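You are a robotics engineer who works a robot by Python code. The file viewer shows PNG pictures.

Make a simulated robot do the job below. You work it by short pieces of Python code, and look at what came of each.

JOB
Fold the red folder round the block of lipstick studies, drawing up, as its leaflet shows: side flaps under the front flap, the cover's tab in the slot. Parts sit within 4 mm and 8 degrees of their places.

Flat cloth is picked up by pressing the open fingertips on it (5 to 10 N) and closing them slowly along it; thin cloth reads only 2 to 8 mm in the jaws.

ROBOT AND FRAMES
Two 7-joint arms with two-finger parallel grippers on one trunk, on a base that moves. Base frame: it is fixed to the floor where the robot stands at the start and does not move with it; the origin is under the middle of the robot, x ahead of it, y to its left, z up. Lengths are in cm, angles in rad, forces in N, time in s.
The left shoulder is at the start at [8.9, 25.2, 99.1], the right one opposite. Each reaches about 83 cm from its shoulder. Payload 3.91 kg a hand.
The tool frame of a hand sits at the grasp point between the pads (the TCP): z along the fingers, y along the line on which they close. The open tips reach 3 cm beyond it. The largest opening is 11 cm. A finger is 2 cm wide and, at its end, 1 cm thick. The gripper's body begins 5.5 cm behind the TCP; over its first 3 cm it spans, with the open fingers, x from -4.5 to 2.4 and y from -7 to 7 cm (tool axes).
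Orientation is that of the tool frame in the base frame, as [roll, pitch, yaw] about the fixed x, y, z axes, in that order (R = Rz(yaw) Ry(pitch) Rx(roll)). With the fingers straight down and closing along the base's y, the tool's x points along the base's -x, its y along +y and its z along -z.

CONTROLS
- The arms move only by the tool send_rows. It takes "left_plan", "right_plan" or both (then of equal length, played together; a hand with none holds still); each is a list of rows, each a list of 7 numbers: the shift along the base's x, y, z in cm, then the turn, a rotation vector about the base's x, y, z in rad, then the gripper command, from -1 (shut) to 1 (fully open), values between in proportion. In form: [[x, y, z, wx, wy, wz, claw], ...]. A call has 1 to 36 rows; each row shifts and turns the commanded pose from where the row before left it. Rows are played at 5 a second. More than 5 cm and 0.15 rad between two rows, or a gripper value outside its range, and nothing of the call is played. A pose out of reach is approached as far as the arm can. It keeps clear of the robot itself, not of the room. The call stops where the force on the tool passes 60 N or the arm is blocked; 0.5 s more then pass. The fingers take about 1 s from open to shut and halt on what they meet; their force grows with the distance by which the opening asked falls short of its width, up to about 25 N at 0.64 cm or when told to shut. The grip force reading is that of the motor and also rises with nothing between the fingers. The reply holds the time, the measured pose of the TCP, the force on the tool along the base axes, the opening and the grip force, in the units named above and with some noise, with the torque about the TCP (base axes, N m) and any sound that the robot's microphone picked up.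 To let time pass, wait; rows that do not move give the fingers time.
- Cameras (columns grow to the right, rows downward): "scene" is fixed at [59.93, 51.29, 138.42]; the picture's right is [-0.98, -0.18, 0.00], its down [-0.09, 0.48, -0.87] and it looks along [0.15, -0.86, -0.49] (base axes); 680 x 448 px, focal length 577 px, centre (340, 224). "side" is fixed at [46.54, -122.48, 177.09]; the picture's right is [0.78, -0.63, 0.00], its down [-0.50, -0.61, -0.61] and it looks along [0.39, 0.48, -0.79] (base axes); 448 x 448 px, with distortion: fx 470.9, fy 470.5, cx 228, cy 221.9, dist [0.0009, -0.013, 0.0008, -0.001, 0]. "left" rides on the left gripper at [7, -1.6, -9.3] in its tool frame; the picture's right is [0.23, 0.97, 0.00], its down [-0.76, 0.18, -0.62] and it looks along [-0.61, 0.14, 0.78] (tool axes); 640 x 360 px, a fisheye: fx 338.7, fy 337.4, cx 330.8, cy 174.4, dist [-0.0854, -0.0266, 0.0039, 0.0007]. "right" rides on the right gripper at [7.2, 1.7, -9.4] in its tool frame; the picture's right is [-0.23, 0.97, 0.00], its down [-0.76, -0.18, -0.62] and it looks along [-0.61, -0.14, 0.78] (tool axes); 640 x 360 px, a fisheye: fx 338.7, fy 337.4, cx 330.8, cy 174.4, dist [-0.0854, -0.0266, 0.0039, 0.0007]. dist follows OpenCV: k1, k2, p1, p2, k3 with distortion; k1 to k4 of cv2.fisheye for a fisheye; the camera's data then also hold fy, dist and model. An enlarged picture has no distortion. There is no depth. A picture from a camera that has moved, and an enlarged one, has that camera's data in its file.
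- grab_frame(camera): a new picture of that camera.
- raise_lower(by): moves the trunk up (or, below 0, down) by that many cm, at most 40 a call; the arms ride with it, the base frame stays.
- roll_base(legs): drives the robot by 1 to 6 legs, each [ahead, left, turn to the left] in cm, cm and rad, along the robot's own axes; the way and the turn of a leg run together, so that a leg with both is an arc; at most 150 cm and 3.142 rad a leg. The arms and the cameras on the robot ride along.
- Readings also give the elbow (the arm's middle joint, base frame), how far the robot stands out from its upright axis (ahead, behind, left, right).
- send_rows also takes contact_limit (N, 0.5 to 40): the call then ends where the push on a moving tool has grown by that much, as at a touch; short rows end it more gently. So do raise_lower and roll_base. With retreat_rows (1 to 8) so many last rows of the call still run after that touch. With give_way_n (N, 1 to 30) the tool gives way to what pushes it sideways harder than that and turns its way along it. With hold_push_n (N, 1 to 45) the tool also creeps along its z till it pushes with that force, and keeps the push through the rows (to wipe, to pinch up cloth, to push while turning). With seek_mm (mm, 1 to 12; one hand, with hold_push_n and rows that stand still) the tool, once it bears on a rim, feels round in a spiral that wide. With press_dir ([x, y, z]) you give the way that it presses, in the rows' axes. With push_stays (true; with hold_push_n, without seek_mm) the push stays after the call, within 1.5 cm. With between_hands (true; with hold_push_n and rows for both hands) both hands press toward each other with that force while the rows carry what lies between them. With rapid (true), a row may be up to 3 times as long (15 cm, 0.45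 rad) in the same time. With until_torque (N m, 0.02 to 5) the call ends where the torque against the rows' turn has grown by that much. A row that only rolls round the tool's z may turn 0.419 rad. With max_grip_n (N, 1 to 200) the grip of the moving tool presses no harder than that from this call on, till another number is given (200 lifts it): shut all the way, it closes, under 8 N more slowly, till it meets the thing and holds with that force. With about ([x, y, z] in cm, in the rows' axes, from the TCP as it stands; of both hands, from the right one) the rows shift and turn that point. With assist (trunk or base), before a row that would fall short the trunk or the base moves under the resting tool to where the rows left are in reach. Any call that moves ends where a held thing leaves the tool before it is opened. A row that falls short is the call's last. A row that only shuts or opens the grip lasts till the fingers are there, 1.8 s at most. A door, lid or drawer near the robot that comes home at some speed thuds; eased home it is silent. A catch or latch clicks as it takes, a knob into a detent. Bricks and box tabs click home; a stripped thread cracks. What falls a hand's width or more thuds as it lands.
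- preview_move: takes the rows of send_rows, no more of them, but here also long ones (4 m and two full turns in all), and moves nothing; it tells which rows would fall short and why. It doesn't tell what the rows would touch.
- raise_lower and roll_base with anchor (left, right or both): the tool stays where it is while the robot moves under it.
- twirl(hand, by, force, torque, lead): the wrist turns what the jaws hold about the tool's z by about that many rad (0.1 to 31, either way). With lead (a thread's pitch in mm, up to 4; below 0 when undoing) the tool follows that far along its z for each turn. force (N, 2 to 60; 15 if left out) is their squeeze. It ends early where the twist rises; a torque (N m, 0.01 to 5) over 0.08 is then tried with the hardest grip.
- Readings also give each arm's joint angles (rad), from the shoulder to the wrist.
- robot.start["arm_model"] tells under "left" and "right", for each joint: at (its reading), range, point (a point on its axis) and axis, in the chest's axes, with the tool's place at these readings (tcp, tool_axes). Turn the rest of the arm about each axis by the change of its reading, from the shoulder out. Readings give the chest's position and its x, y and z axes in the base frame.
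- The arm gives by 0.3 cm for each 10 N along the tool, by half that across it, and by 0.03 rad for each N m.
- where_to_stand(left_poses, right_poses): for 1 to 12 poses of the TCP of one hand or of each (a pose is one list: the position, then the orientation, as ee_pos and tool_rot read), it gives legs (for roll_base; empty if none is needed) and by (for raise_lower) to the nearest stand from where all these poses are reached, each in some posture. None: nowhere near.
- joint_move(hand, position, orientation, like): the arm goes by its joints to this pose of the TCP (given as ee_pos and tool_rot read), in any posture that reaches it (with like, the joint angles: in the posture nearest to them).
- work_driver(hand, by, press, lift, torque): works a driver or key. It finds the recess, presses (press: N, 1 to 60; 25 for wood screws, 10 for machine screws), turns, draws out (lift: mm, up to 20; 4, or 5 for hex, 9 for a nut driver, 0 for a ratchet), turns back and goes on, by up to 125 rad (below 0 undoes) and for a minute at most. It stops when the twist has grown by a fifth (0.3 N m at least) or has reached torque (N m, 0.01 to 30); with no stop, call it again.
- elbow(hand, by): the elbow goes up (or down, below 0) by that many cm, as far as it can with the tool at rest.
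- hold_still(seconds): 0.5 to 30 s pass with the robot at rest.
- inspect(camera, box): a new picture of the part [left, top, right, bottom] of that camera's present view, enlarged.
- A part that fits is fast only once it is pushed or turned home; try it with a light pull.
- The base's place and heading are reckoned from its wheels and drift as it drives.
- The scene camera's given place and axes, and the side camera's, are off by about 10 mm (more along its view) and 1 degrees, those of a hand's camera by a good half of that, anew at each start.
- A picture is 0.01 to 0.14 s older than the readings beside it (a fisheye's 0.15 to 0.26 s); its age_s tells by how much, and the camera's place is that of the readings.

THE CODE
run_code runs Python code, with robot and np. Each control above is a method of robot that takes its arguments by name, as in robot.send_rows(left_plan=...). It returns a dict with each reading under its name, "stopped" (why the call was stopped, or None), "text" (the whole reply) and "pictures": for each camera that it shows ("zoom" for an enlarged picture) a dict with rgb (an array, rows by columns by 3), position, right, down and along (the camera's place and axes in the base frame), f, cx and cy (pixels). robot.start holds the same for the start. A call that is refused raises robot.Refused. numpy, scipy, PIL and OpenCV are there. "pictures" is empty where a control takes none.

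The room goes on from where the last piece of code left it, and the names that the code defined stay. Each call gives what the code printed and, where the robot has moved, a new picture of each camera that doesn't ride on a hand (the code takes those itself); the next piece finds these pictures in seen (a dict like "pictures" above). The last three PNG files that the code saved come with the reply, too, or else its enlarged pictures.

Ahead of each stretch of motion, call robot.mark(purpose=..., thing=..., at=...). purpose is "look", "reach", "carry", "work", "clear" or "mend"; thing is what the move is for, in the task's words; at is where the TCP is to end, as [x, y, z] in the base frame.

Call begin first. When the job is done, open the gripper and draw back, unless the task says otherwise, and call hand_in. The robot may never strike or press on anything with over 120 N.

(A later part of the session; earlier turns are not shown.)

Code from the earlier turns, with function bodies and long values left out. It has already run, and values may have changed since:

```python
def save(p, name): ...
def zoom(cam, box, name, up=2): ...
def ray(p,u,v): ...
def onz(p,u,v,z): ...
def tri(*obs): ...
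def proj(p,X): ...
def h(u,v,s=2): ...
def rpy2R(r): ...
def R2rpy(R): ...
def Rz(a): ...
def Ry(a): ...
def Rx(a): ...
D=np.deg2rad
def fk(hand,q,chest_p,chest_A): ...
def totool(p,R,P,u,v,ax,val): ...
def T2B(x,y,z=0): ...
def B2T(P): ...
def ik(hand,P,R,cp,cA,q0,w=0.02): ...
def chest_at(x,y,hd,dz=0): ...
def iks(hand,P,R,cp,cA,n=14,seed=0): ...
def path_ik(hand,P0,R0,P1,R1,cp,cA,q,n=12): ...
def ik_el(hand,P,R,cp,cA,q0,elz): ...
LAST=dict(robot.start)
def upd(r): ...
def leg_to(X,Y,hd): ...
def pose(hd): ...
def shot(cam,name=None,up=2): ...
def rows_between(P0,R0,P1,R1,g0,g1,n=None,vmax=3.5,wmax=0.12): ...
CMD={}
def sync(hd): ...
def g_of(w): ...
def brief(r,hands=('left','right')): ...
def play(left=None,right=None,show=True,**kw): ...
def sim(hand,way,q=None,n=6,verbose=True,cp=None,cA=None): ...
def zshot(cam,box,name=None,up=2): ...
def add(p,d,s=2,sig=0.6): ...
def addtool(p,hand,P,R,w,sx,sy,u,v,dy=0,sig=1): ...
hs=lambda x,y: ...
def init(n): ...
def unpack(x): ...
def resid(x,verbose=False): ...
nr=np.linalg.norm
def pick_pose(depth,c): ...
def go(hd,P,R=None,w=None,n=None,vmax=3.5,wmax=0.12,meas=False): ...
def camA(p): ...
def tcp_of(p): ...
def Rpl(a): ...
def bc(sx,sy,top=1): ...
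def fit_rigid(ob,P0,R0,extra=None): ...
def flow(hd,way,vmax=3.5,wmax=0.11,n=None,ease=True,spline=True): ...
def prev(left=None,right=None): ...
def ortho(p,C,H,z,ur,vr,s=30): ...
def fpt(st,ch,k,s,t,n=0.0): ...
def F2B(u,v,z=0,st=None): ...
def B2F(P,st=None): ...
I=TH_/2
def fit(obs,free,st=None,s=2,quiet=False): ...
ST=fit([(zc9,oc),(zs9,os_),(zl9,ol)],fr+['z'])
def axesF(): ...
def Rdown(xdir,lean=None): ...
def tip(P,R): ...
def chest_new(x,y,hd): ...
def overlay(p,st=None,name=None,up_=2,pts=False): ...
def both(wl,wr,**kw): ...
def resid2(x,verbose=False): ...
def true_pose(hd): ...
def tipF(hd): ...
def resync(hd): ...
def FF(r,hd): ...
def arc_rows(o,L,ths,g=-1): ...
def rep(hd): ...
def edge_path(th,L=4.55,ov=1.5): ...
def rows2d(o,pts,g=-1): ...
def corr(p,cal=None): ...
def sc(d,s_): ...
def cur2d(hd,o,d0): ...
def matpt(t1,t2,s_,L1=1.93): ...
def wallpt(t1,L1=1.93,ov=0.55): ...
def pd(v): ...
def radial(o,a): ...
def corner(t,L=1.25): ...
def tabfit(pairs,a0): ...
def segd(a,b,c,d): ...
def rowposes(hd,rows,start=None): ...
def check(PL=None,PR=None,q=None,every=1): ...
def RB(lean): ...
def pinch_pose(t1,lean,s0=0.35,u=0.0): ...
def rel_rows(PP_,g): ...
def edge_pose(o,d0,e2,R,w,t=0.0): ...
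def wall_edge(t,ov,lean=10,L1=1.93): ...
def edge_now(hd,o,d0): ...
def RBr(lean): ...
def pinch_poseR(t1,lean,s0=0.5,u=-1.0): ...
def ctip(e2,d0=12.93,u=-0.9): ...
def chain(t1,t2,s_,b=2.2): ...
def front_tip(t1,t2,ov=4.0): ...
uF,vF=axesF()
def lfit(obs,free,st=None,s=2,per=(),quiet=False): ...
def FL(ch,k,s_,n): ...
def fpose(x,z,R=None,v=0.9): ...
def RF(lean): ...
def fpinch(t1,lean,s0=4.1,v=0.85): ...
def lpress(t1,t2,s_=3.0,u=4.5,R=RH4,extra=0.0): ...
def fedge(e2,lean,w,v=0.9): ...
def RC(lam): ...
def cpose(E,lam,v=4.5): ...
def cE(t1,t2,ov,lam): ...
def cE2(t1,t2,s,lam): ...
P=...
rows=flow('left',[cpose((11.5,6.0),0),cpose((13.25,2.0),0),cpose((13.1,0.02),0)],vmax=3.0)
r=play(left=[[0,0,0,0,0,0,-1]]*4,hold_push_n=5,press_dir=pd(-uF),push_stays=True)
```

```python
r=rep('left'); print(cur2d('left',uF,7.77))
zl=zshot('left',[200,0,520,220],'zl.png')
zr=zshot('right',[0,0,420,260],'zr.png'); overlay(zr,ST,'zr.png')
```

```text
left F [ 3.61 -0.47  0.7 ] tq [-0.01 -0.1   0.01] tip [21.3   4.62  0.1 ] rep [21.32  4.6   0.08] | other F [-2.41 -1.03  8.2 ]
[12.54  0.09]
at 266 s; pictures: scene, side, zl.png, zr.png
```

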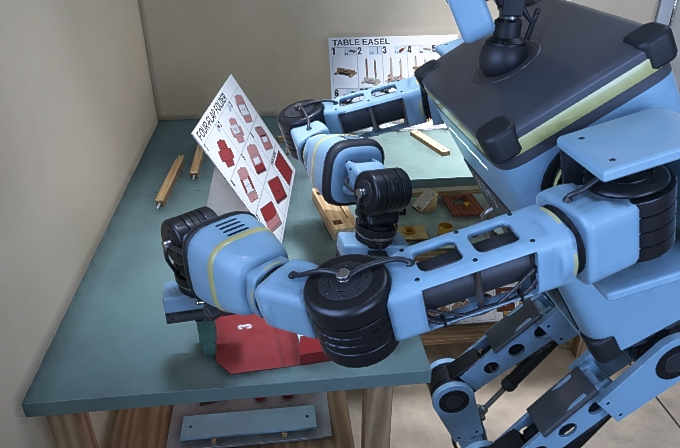

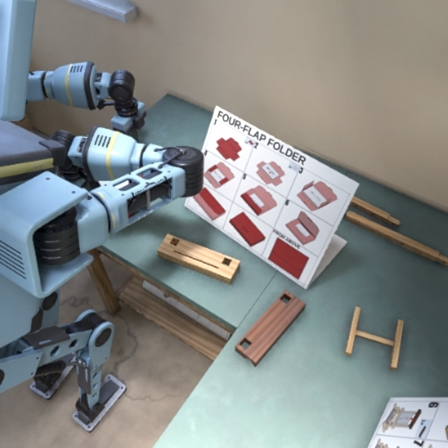

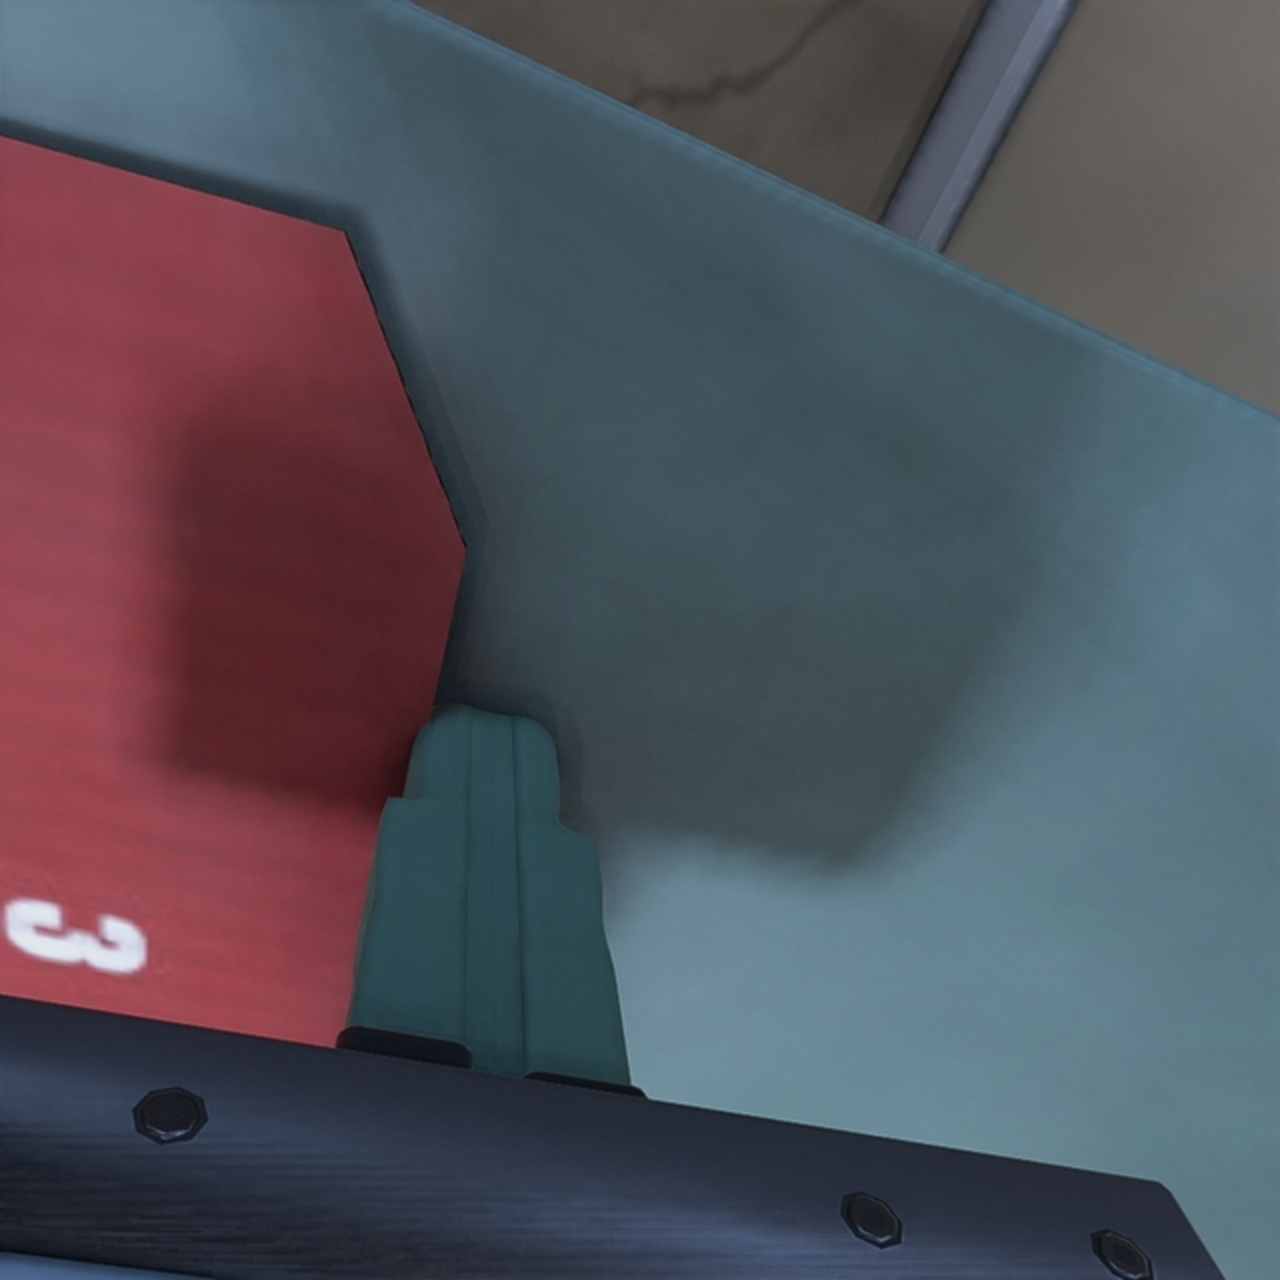

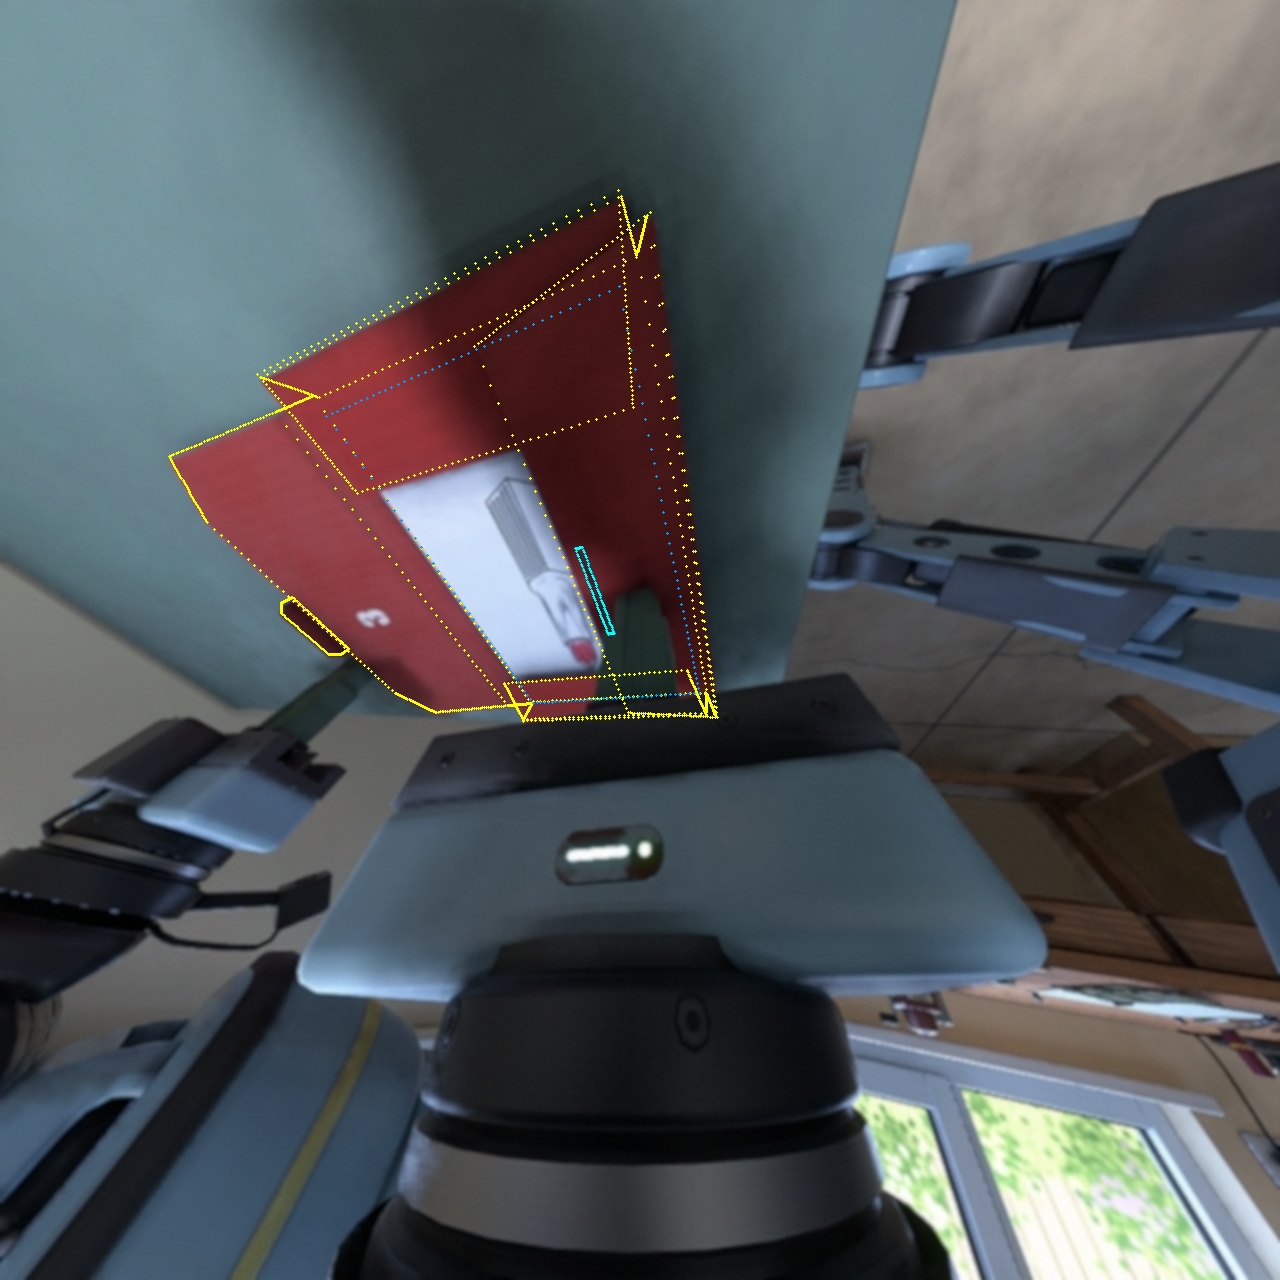

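```python
phs=[2.7,4,6.5,9.5,13,16.5,20,23.5,27,30.5,34,37,39,40]
lams=[min(23,(p-2.7)*1.1) for p in phs]
P=[cpose(cE(2.5+(p-2.7)*0.66,0.2+(p-2.7)*0.34,0.4,l),l) for p,l in zip(phs,lams)]
rows=[[0,0,0,0,0,0,-1]]+rel_rows(P,-1)
robot.mark(purpose='work',thing="folder's cover",at=pd(P[-1][0]))
r=play(left=rows,hold_push_n=5.5,press_dir=radial(uF,5))
print(FF(r,'left'),FF(r,'right'))
r=rep('left')
def Enow(hd='left'):
    P_,R_=true_pose(hd); P2,R2=pose(hd); t=B2F((P_+P2)/2+3*R_[:,2]); zF=Rz(ST['h']).T@R_[:,2]; lam=np.arctan2(-zF[0],-zF[2])
    return np.array([t[0]-7.77-np.cos(lam),t[2]+np.sin(lam)]),np.rad2deg(lam),t[1]
print(Enow(),cE(27.1,12.9,.4,23))
zl=zshot('left',[200,0,520,220],'zl.png')
zr=zshot('right',[0,0,420,260],'zr.png'); overlay(zr,dict(ST,C1=27,C2=13),'zr.png')
```

```text
t 268.9 stopped=None
 left P[ 91.21 -16.43  83.62] T[32.93 62.47 83.62] rpy[-2.74, 0.001, 1.981] F[2.3, 2.1, 1.8] tq[0.01, -0.03, 0.03] w0.00 gf17.7
    q[ 1.93  0.05 -1.33  0.83  1.58 -1.86 -0.68] elbowT[ 15.36  81.69 101.01] 
left joints allow a turn about the tool's z of: [2.269, -3.665] chest [43.78, -37.01, 107.94]
[2.95 1.01 1.8 ] [-2.54 -0.32  8.8 ]
left F [3.17 1.03 0.7 ] tq [ 0.01 -0.05  0.  ] tip [18.25  4.56  6.85] rep [18.27  4.57  6.82] | other F [-3.13 -0.17  8.5 ]
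(array([9.57, 7.23]), np.float64(23.186933785240015), np.float64(4.565528710923775)) [9.96 7.27]
at 269 s; pictures: scene, side, zl.png, zr.png
```

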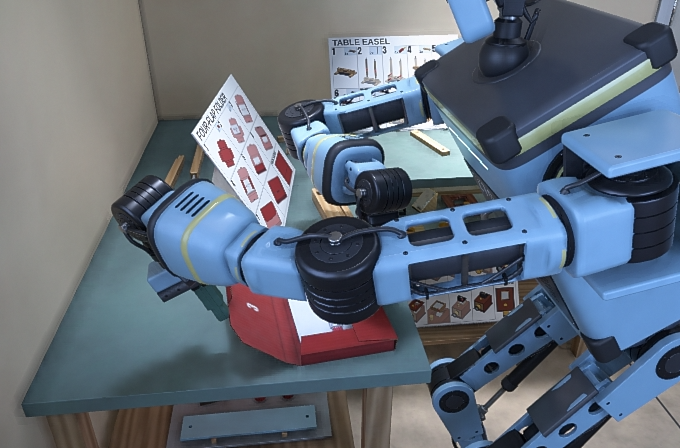

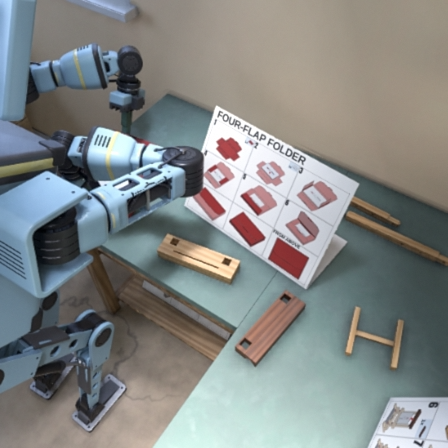

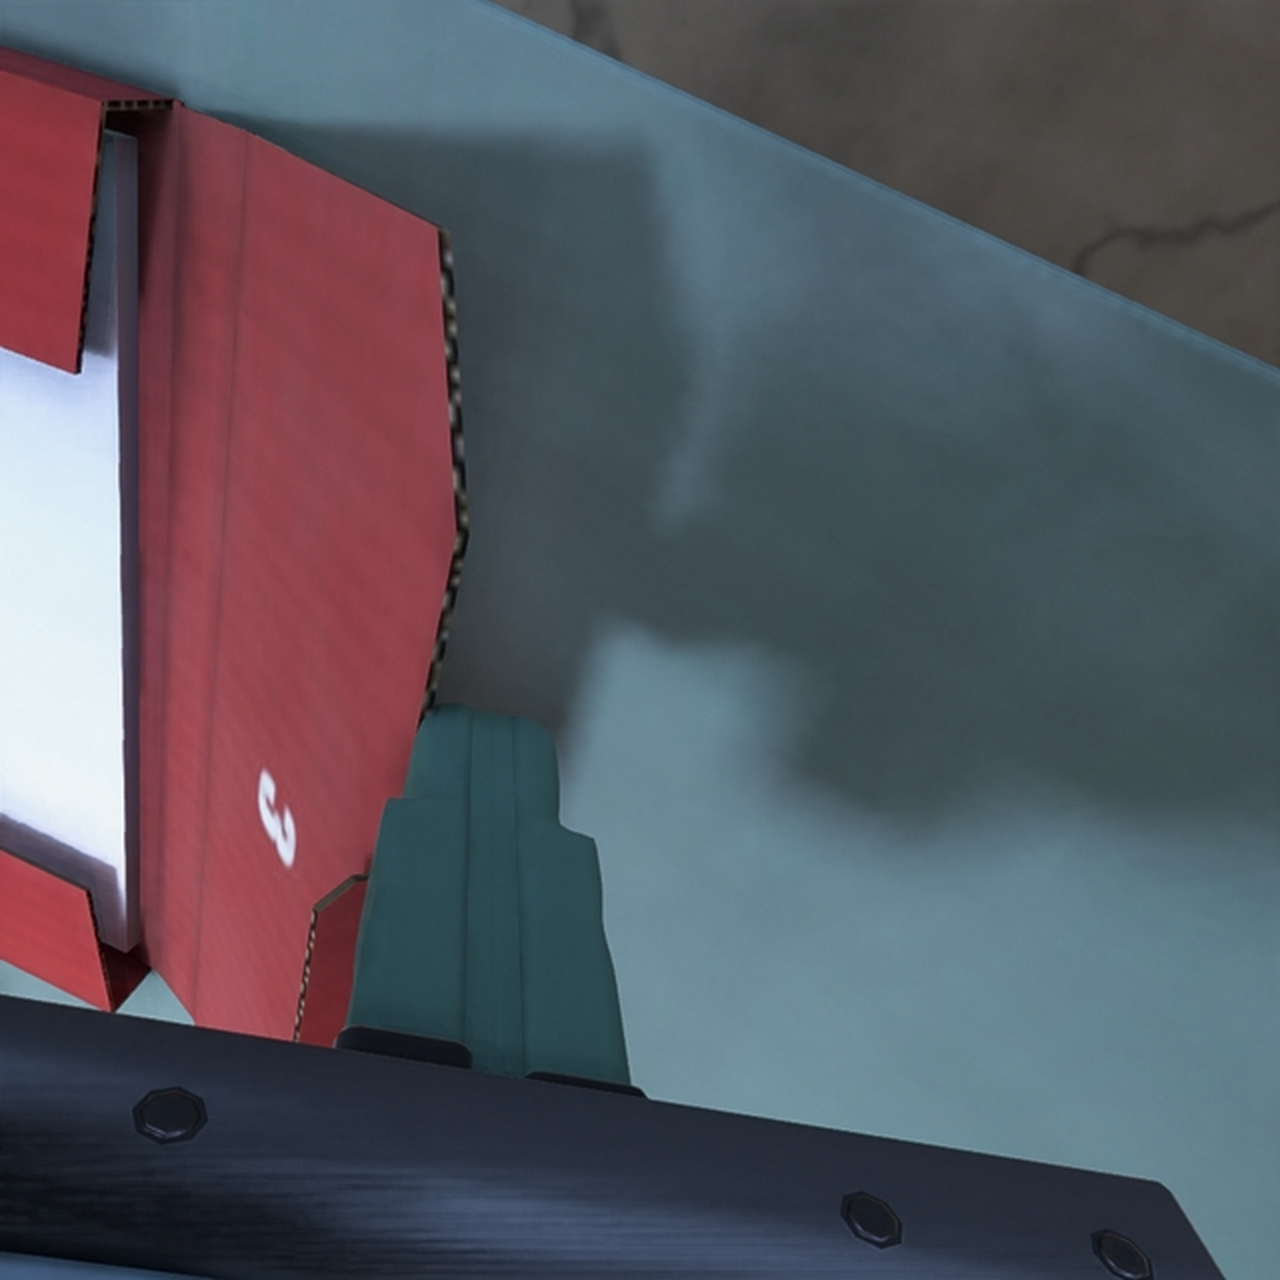

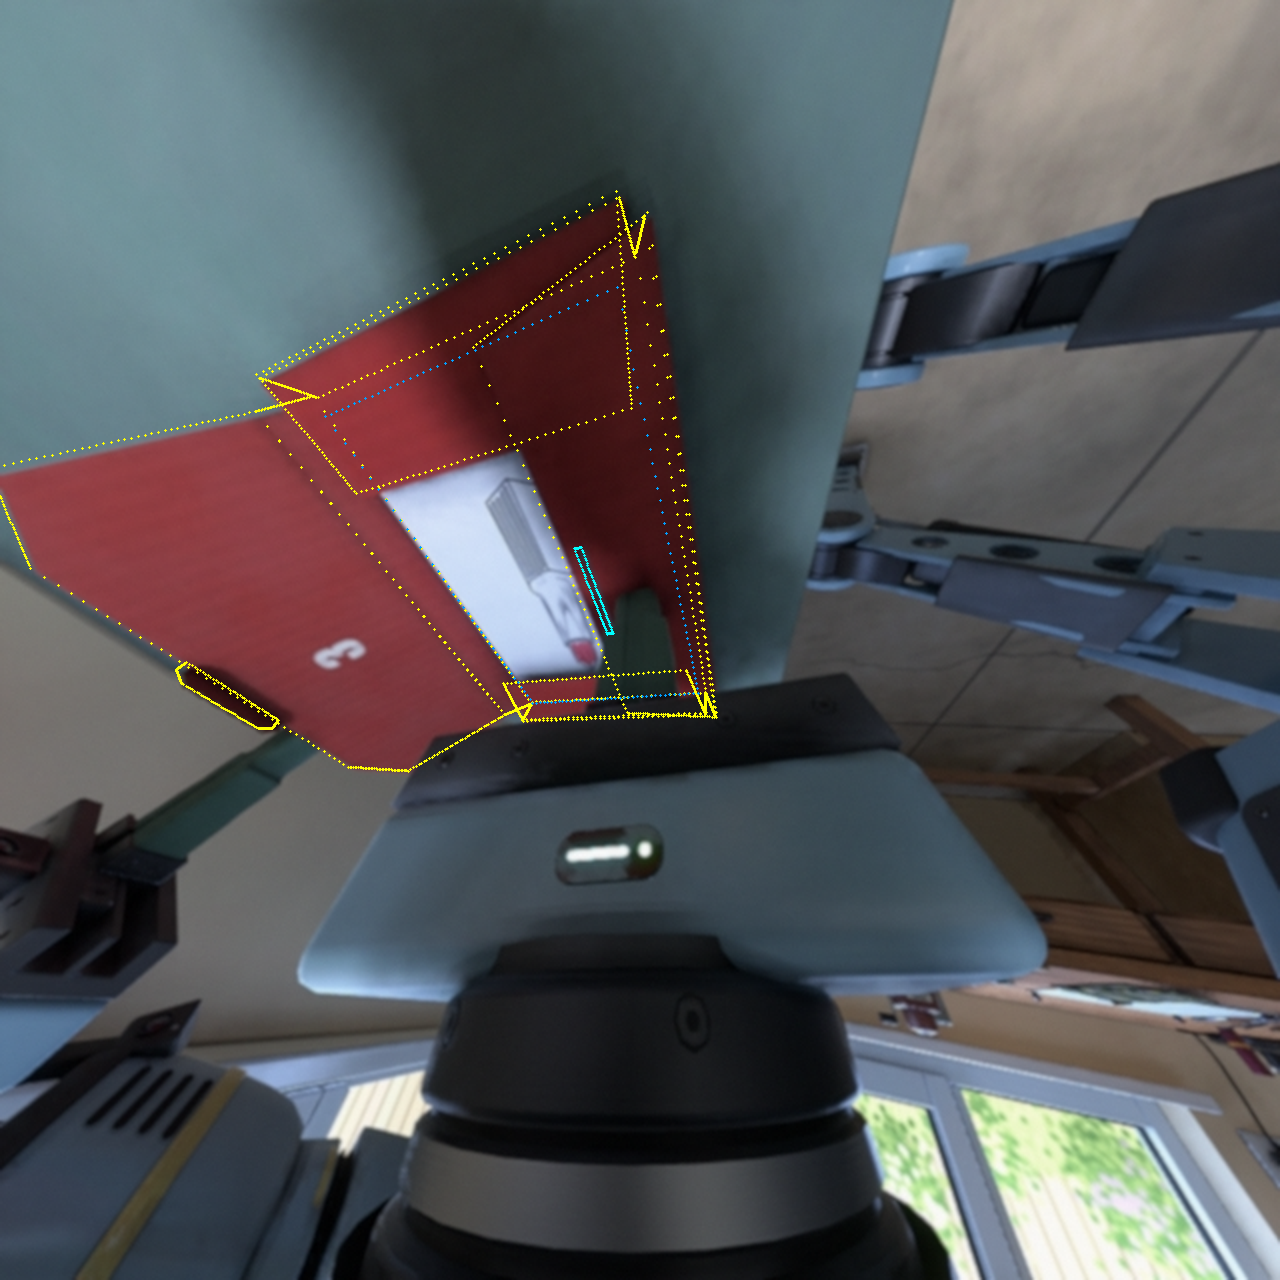

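```python
ps=zshot('scene',[180,255,410,390],'a_scene.png',2)
o_l=(zl,{('C',2,8.15,-11,I):(440,228),('C',2,10.22,-7.92,I):(456,540),('C',2,0,-11,I):(250,132),('C',1,0,-11,I):(178,101),('C',1,0,11,I):(148,968),('C',3,1.25,1.92,I):(312,1030)},[(('C',2,10.22,-5,I),('C',2,10.22,5,I),[(422,712)]),(('C',2,0,-5,I),('C',2,0,5,I),[(232,500),(207,880)])])
o_l[1].pop(('C',3,1.25,1.92,I))
s1=lfit([o_l],['C1','C2'],dict(ST,C1=27,C2=13),per=('x','y','z','h'))
tp=chain(s1['C1'],s1['C2'],10.22,2.5); E,lam,_=Enow(); d=tp-E
print(tp,E,'along finger',d@np.array([np.sin(D(lam)),np.cos(D(lam))]),'into finger',d@np.array([np.cos(D(lam)),-np.sin(D(lam))]))
overlay(zl,s1,'zl.png'); overlay(ps,s1,'a_scene2.png')
```

```text
rms 168.94 max 552.2 {'C1': '-68.23±4.62', 'C2': '24.17±5.82'}
[ 8.2 -9.5] [9.57 7.23] along finger -15.9102614184489 into finger 5.333786282366747
at 269 s; pictures: a_scene.png, zl.png, a_scene2.png
```

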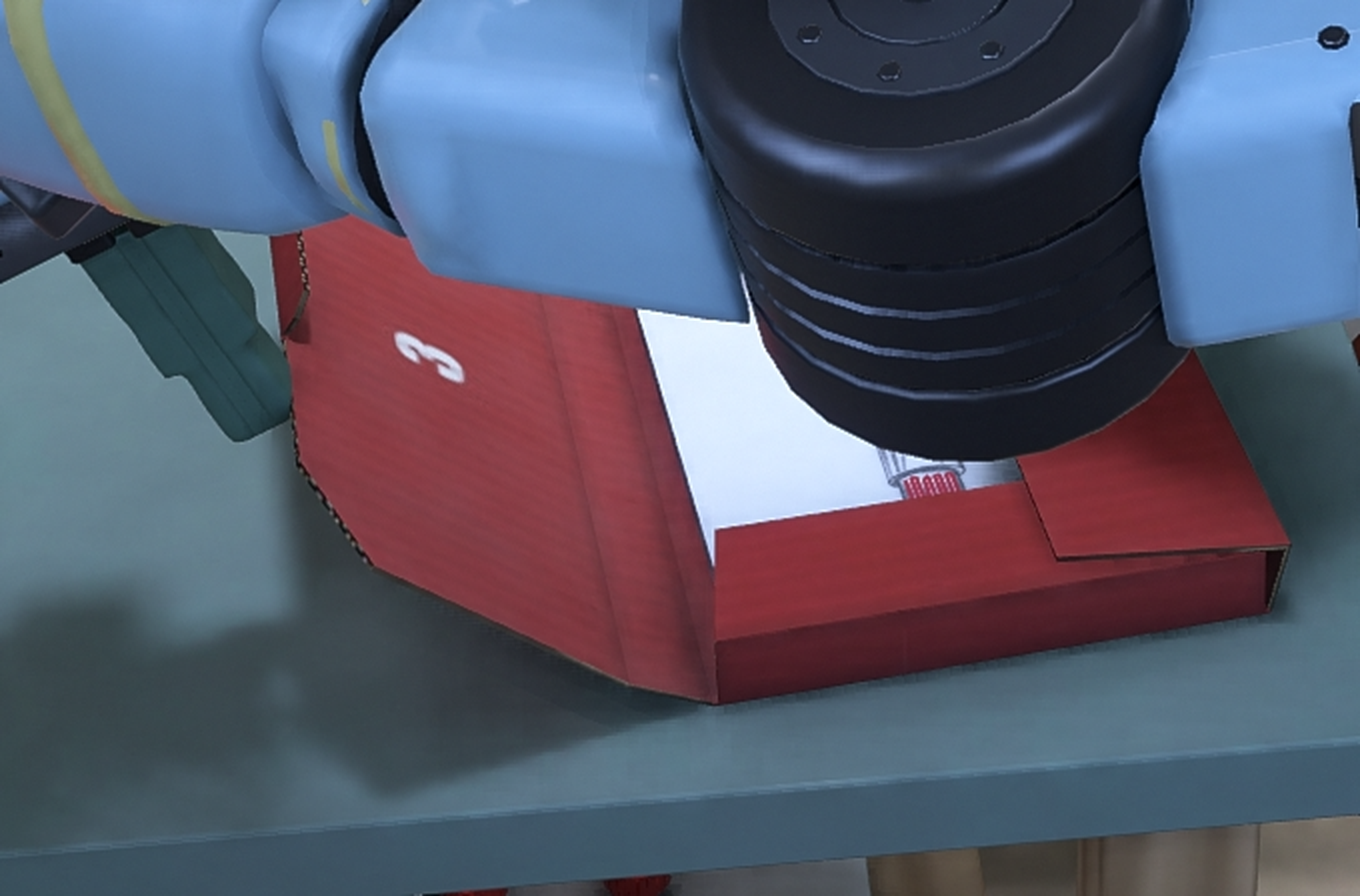

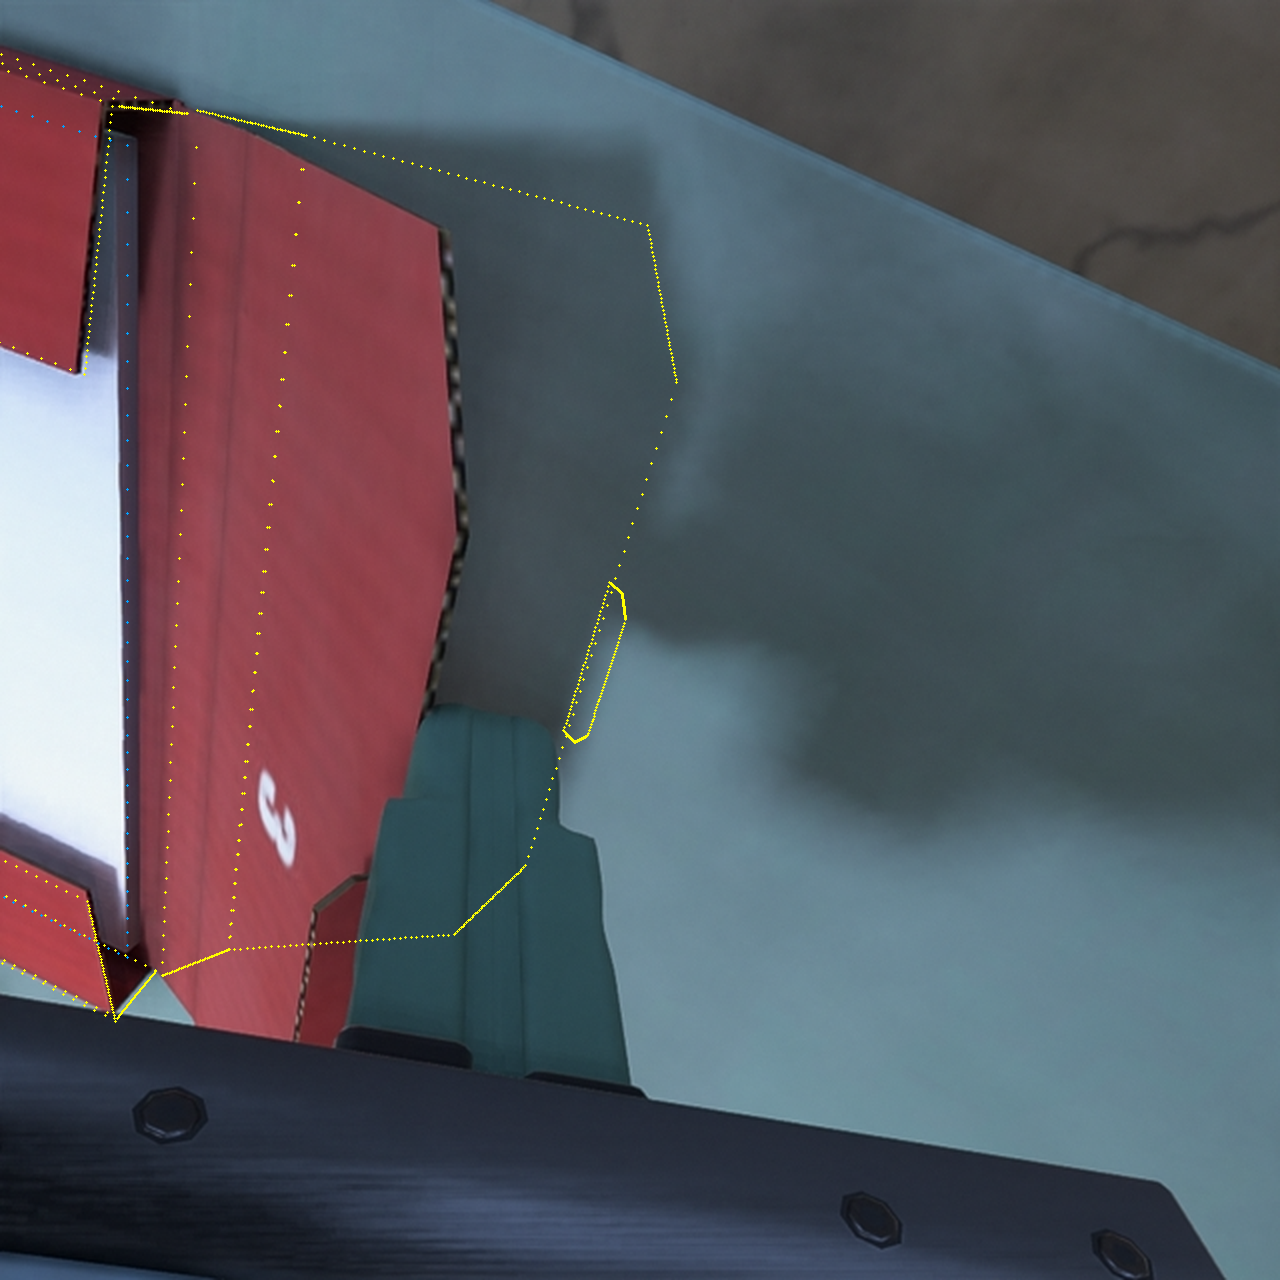

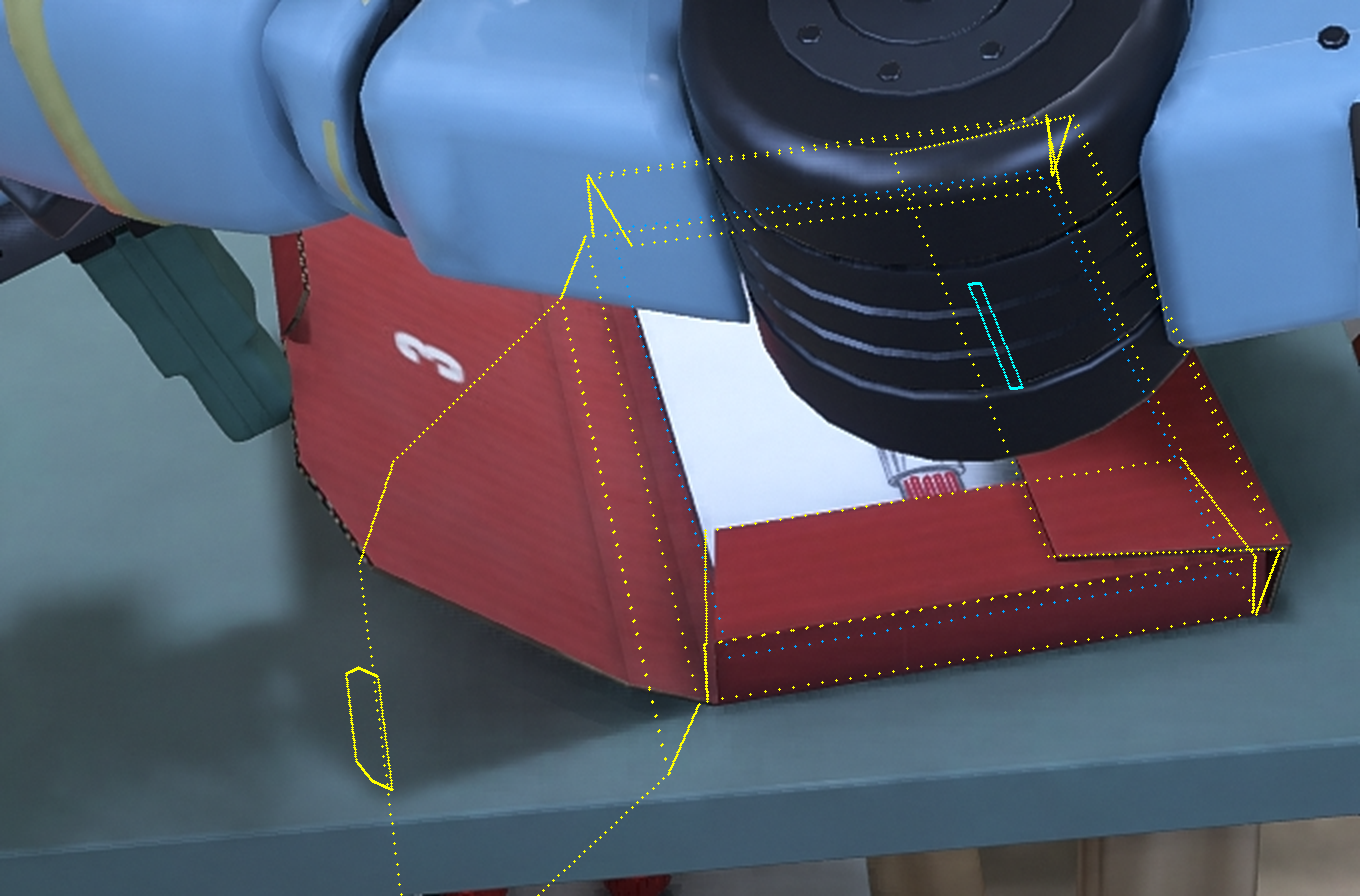

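```python
o_l=(zl,{('C',2,8.15,11,I):(440,228),('C',2,10.22,7.92,I):(456,540),('C',2,0,11,I):(250,132),('C',1,0,11,I):(178,101),('C',1,0,-11,I):(148,968)},[(('C',2,10.22,-5,I),('C',2,10.22,5,I),[(422,712)]),(('C',2,0,-5,I),('C',2,0,5,I),[(232,500),(207,880)])])
o_s=(ps,{('C',2,8.15,11,I):(374,564),('C',2,10.22,7.92,I):(302,460),('C',2,0,11,I):(628,682),('C',1,0,11,0):(714,703),('F',1,0,11,0):(1269,611),('F',2,0,11,0):(1288,546)},[])
o_r=(zr,{('C',2,10.22,7.92,I):(347,765),('C',2,8.15,11,I):(408,768)},[])
s1=lfit([o_l],['C1','C2'],dict(ST,C1=27,C2=13),per=('x','y','z','h'))
s2=lfit([o_s],['C1','C2','x','y','F1'],dict(ST,C1=27,C2=13))
s3=lfit([o_s,o_l,o_r],['C1','C2','x','y','h','F1'],dict(ST,C1=27,C2=13),per=('x','y','z','h'))
for s_ in(s1,s2,s3):
    tp=B2F(fpt(s_,'C',2,10.22,4.5,-I))[[0,2]]-[7.77,0]; E,lam,_=Enow(); d=tp-E
    print(B2F([s_['x'],s_['y'],s_['z']]),tp,E,'along finger',d@np.array([np.sin(D(lam)),np.cos(D(lam))]),'into finger',d@np.array([np.cos(D(lam)),-np.sin(D(lam))]))
overlay(zl,s3,'zl.png'); overlay(ps,s3,'a_scene2.png')
z2=zshot('scene',[205,295,255,335],'a_scene.png',2)
```

```text
rms 1.18 max 3.1 {'C1': '21.53±1.79', 'C2': '19.35±2.08'}
rms 0.81 max 1.6 {'C1': '24.26±1.98', 'C2': '15.76±2.36', 'x': '74.91±0.03', 'y': '-28.53±0.06', 'F1': '78.52±1.77'}
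rms 0.82 max 2.8 {'C1': '22.87±1.49', 'C2': '17.64±1.75', 'x': '74.93±0.10', 'y': '-28.52±0.10', 'h': '23.32±0.25', 'F1': '78.44±1.84'}
[0. 0. 0.] [10.12  7.53] [9.57 7.23] along finger 0.49744876702088625 into finger 0.38445336427525145
[-0.32 -0.05  0.  ] [9.85 7.53] [9.57 7.23] along finger 0.3869437830836593 into finger 0.14199933739991208
[-0.3  -0.05  0.  ] [9.85 7.54] [9.57 7.23] along finger 0.3956821320280431 into finger 0.13719216981588928
at 269 s; pictures: zl.png, a_scene2.png, a_scene.png
```

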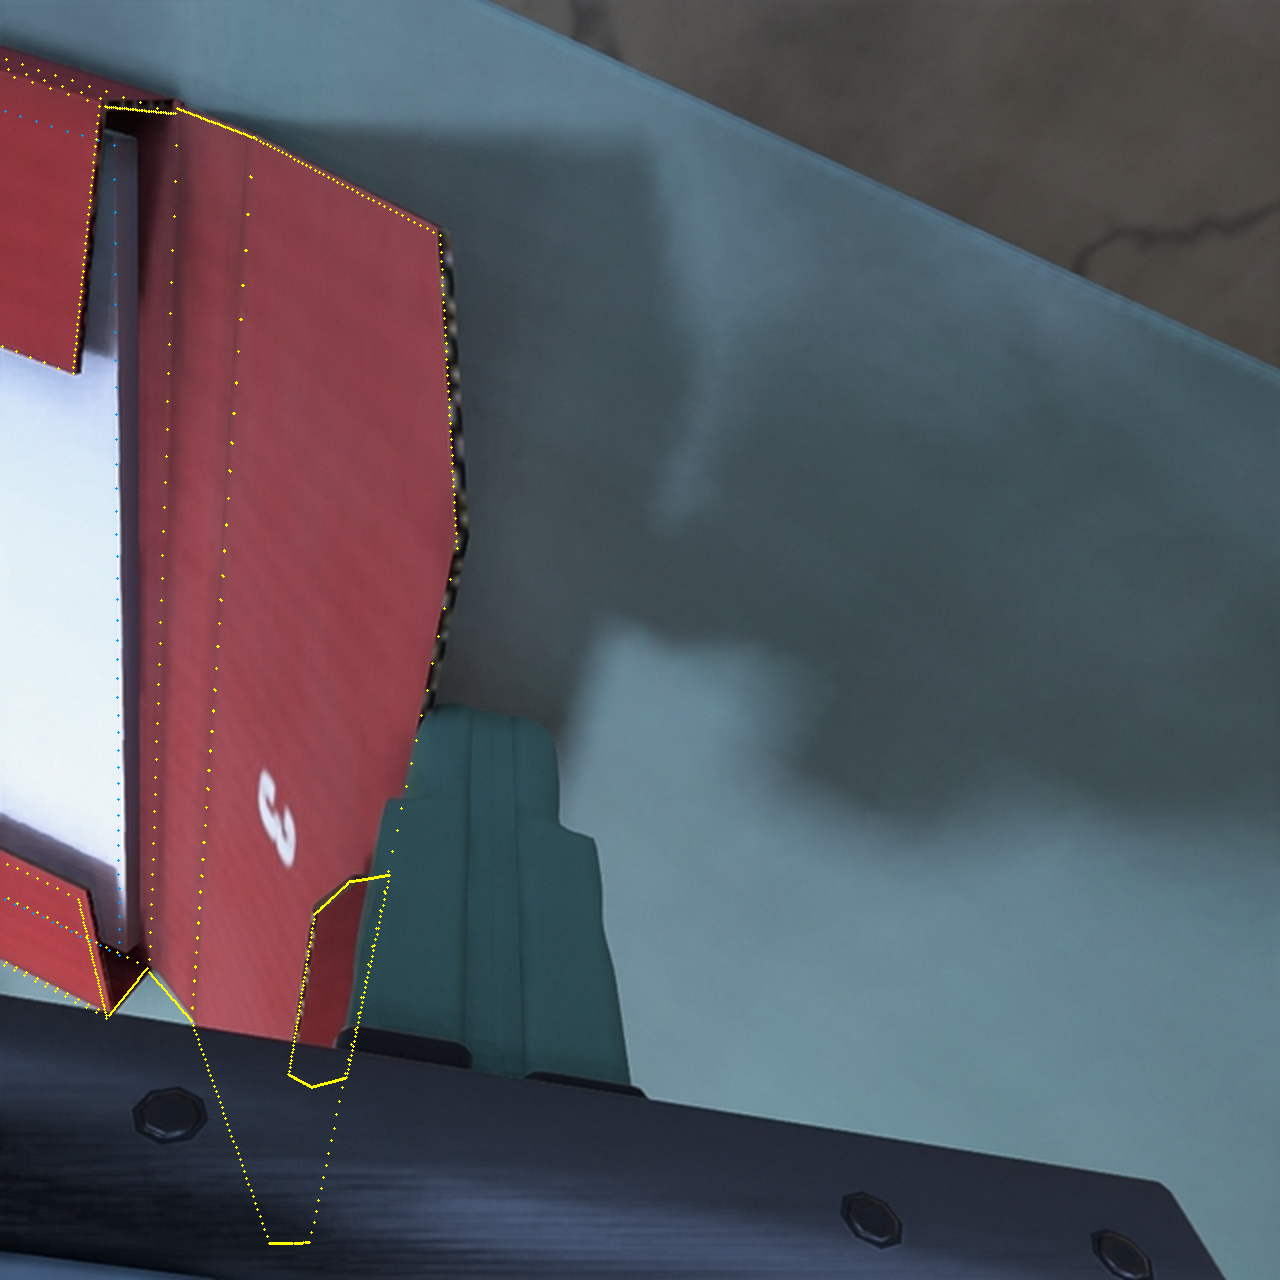

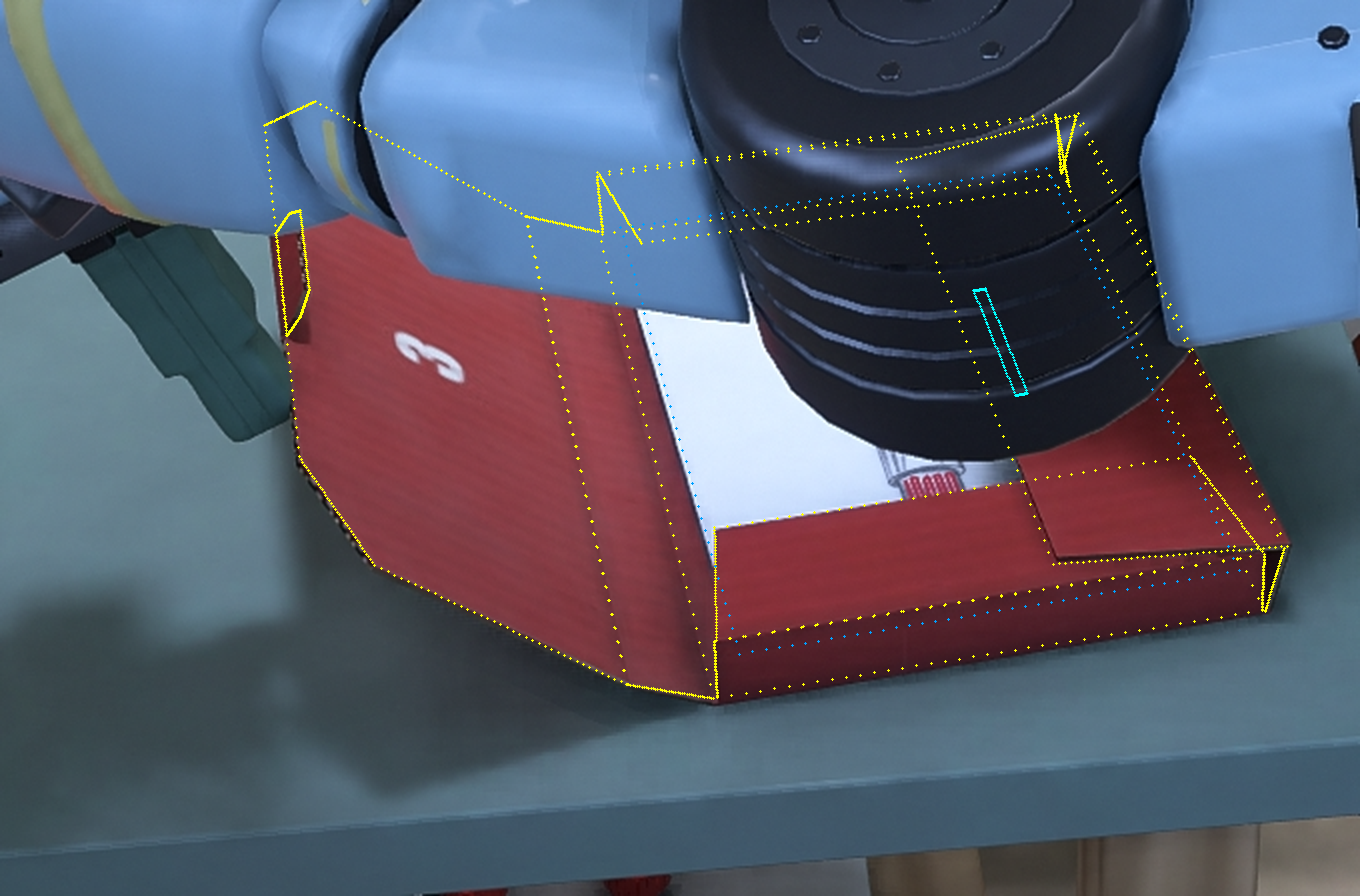

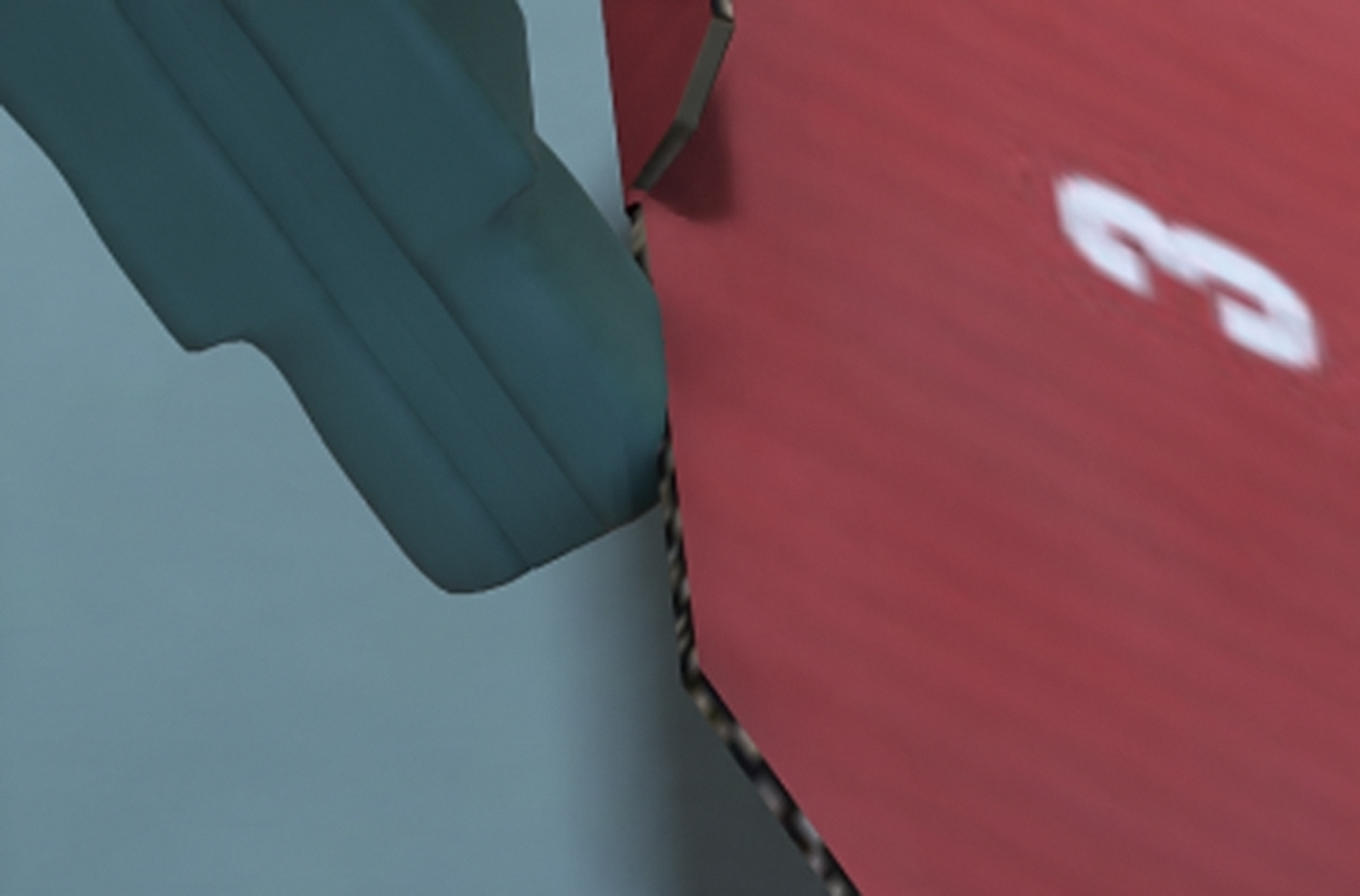

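```python
ST.update(x=74.93,y=-28.52,h=D(23.35),F1=78.5,F2=100.5,C1=23,C2=17.6); axesF()
E0,l0,v0=Enow(); print(E0,l0,v0,cE(23,17.6,.4,23))
off=E0-cE(23,17.6,.4,23)
way=[(cE(23,17.6,.4,23)+off,23),(cE(25,17.6,.45,23)+off,23),(cE(28.5,17.6,.6,23)+off,23),(cE(32,17.6,.85,23)+off,23),(cE(36,17.6,1.2,23)+off,23),(cE(40,17.6,1.5,23)+off,23),(cE(45,17.6,1.8,23)+off*.5,23.5),
     (cE2(51,17,8.2,24),24),(cE2(57,17,7.7,25),25),(cE2(63,17,7.1,26),26),(cE2(69,17,6.5,27),27),(cE2(75,17,5.9,28),28),(cE2(81,17,5.4,29),29),(cE2(86,17,5.0,30),30),(cE2(89,18,4.9,30),30),(cE2(90,20,4.9,30),30)]
P=[cpose(e,l,v0) for e,l in way]
rows=rel_rows(P,-1)
print(np.round([nr(x[:3]) for x in rows],2)); check(P,None,every=4)
robot.mark(purpose='work',thing="folder's cover",at=pd(P[-1][0]))
r=play(left=rows)
r=rep('left'); print(Enow(),way[-1])
zl=zshot('left',[110,0,490,260],'zl.png')
ps=zshot('scene',[230,255,410,390],'a_scene.png',2)
```

```text
[9.85 7.23] 23.186688776677066 4.63563803828019 [9.97 7.19]
[0.42 0.72 0.71 0.83 0.85 1.   1.09 1.12 1.12 1.07 1.02 0.93 0.74 0.47 0.3 ]
0 wrists 35.5 forearms 26.7 bodies 28.8 L fore-R hand 26.7 R fore-L hand 31.3 {'left': (np.float64(0.0), np.float64(0.14)), 'right': (0, 9)} elbL [ 15.  81. 101.] elbR [16. 27. 98.] wrR [ 6. 56. 98.]
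4 wrists 33.4 forearms 27.4 bodies 26.7 L fore-R hand 27.4 R fore-L hand 28.8 {'left': (np.float64(0.0), np.float64(0.13)), 'right': (0, 9)} elbL [ 15.  84. 101.] elbR [16. 27. 98.] wrR [ 6. 56. 98.]
8 wrists 30.2 forearms 26.8 bodies 23.2 L fore-R hand 26.8 R fore-L hand 25.0 {'left': (np.float64(0.0), np.float64(0.11)), 'right': (0, 9)} elbL [ 15.  86. 100.] elbR [16. 27. 98.] wrR [ 6. 56. 98.]
12 wrists 27.5 forearms 25.4 bodies 19.7 L fore-R hand 25.4 R fore-L hand 22.8 {'left': (np.float64(0.0), np.float64(0.12)), 'right': (0, 9)} elbL [14. 87. 98.] elbR [16. 27. 98.] wrR [ 6. 56. 98.]
15 wrists 26.4 forearms 24.8 bodies 18.4 L fore-R hand 24.7 R fore-L hand 22.1 {'left': (np.float64(0.0), np.float64(0.13)), 'right': (0, 9)} elbL [14. 88. 97.] elbR [16. 27. 98.] wrR [ 6. 56. 98.]
t 272.8 stopped=None
 left P[ 80.96 -20.94  83.23] T[21.81 61.15 83.23] rpy[-2.616, 0.0, 1.978] F[2.9, -0.3, 1.0] tq[0.0, -0.06, 0.03] w0.00 gf17.7
    q[ 1.86  0.24 -1.41  1.38  1.8  -1.79 -0.31] elbowT[14.34 87.99 99.19] 
left joints allow a turn about the tool's z of: [2.618, -3.84] chest [43.87, -37.01, 108.35]
left F [ 2.08 -1.23  1.2 ] tq [-0.04 -0.06  0.02] tip [6.99 4.62 6.62] rep [7.03 4.58 6.59] | other F [-1.6  -0.94  7.4 ]
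(array([-1.63,  7.11]), np.float64(30.194515205256977), np.float64(4.599424219407073)) (array([-1.59,  7.14]), 30)
at 273 s; pictures: scene, side, zl.png, a_scene.png
```

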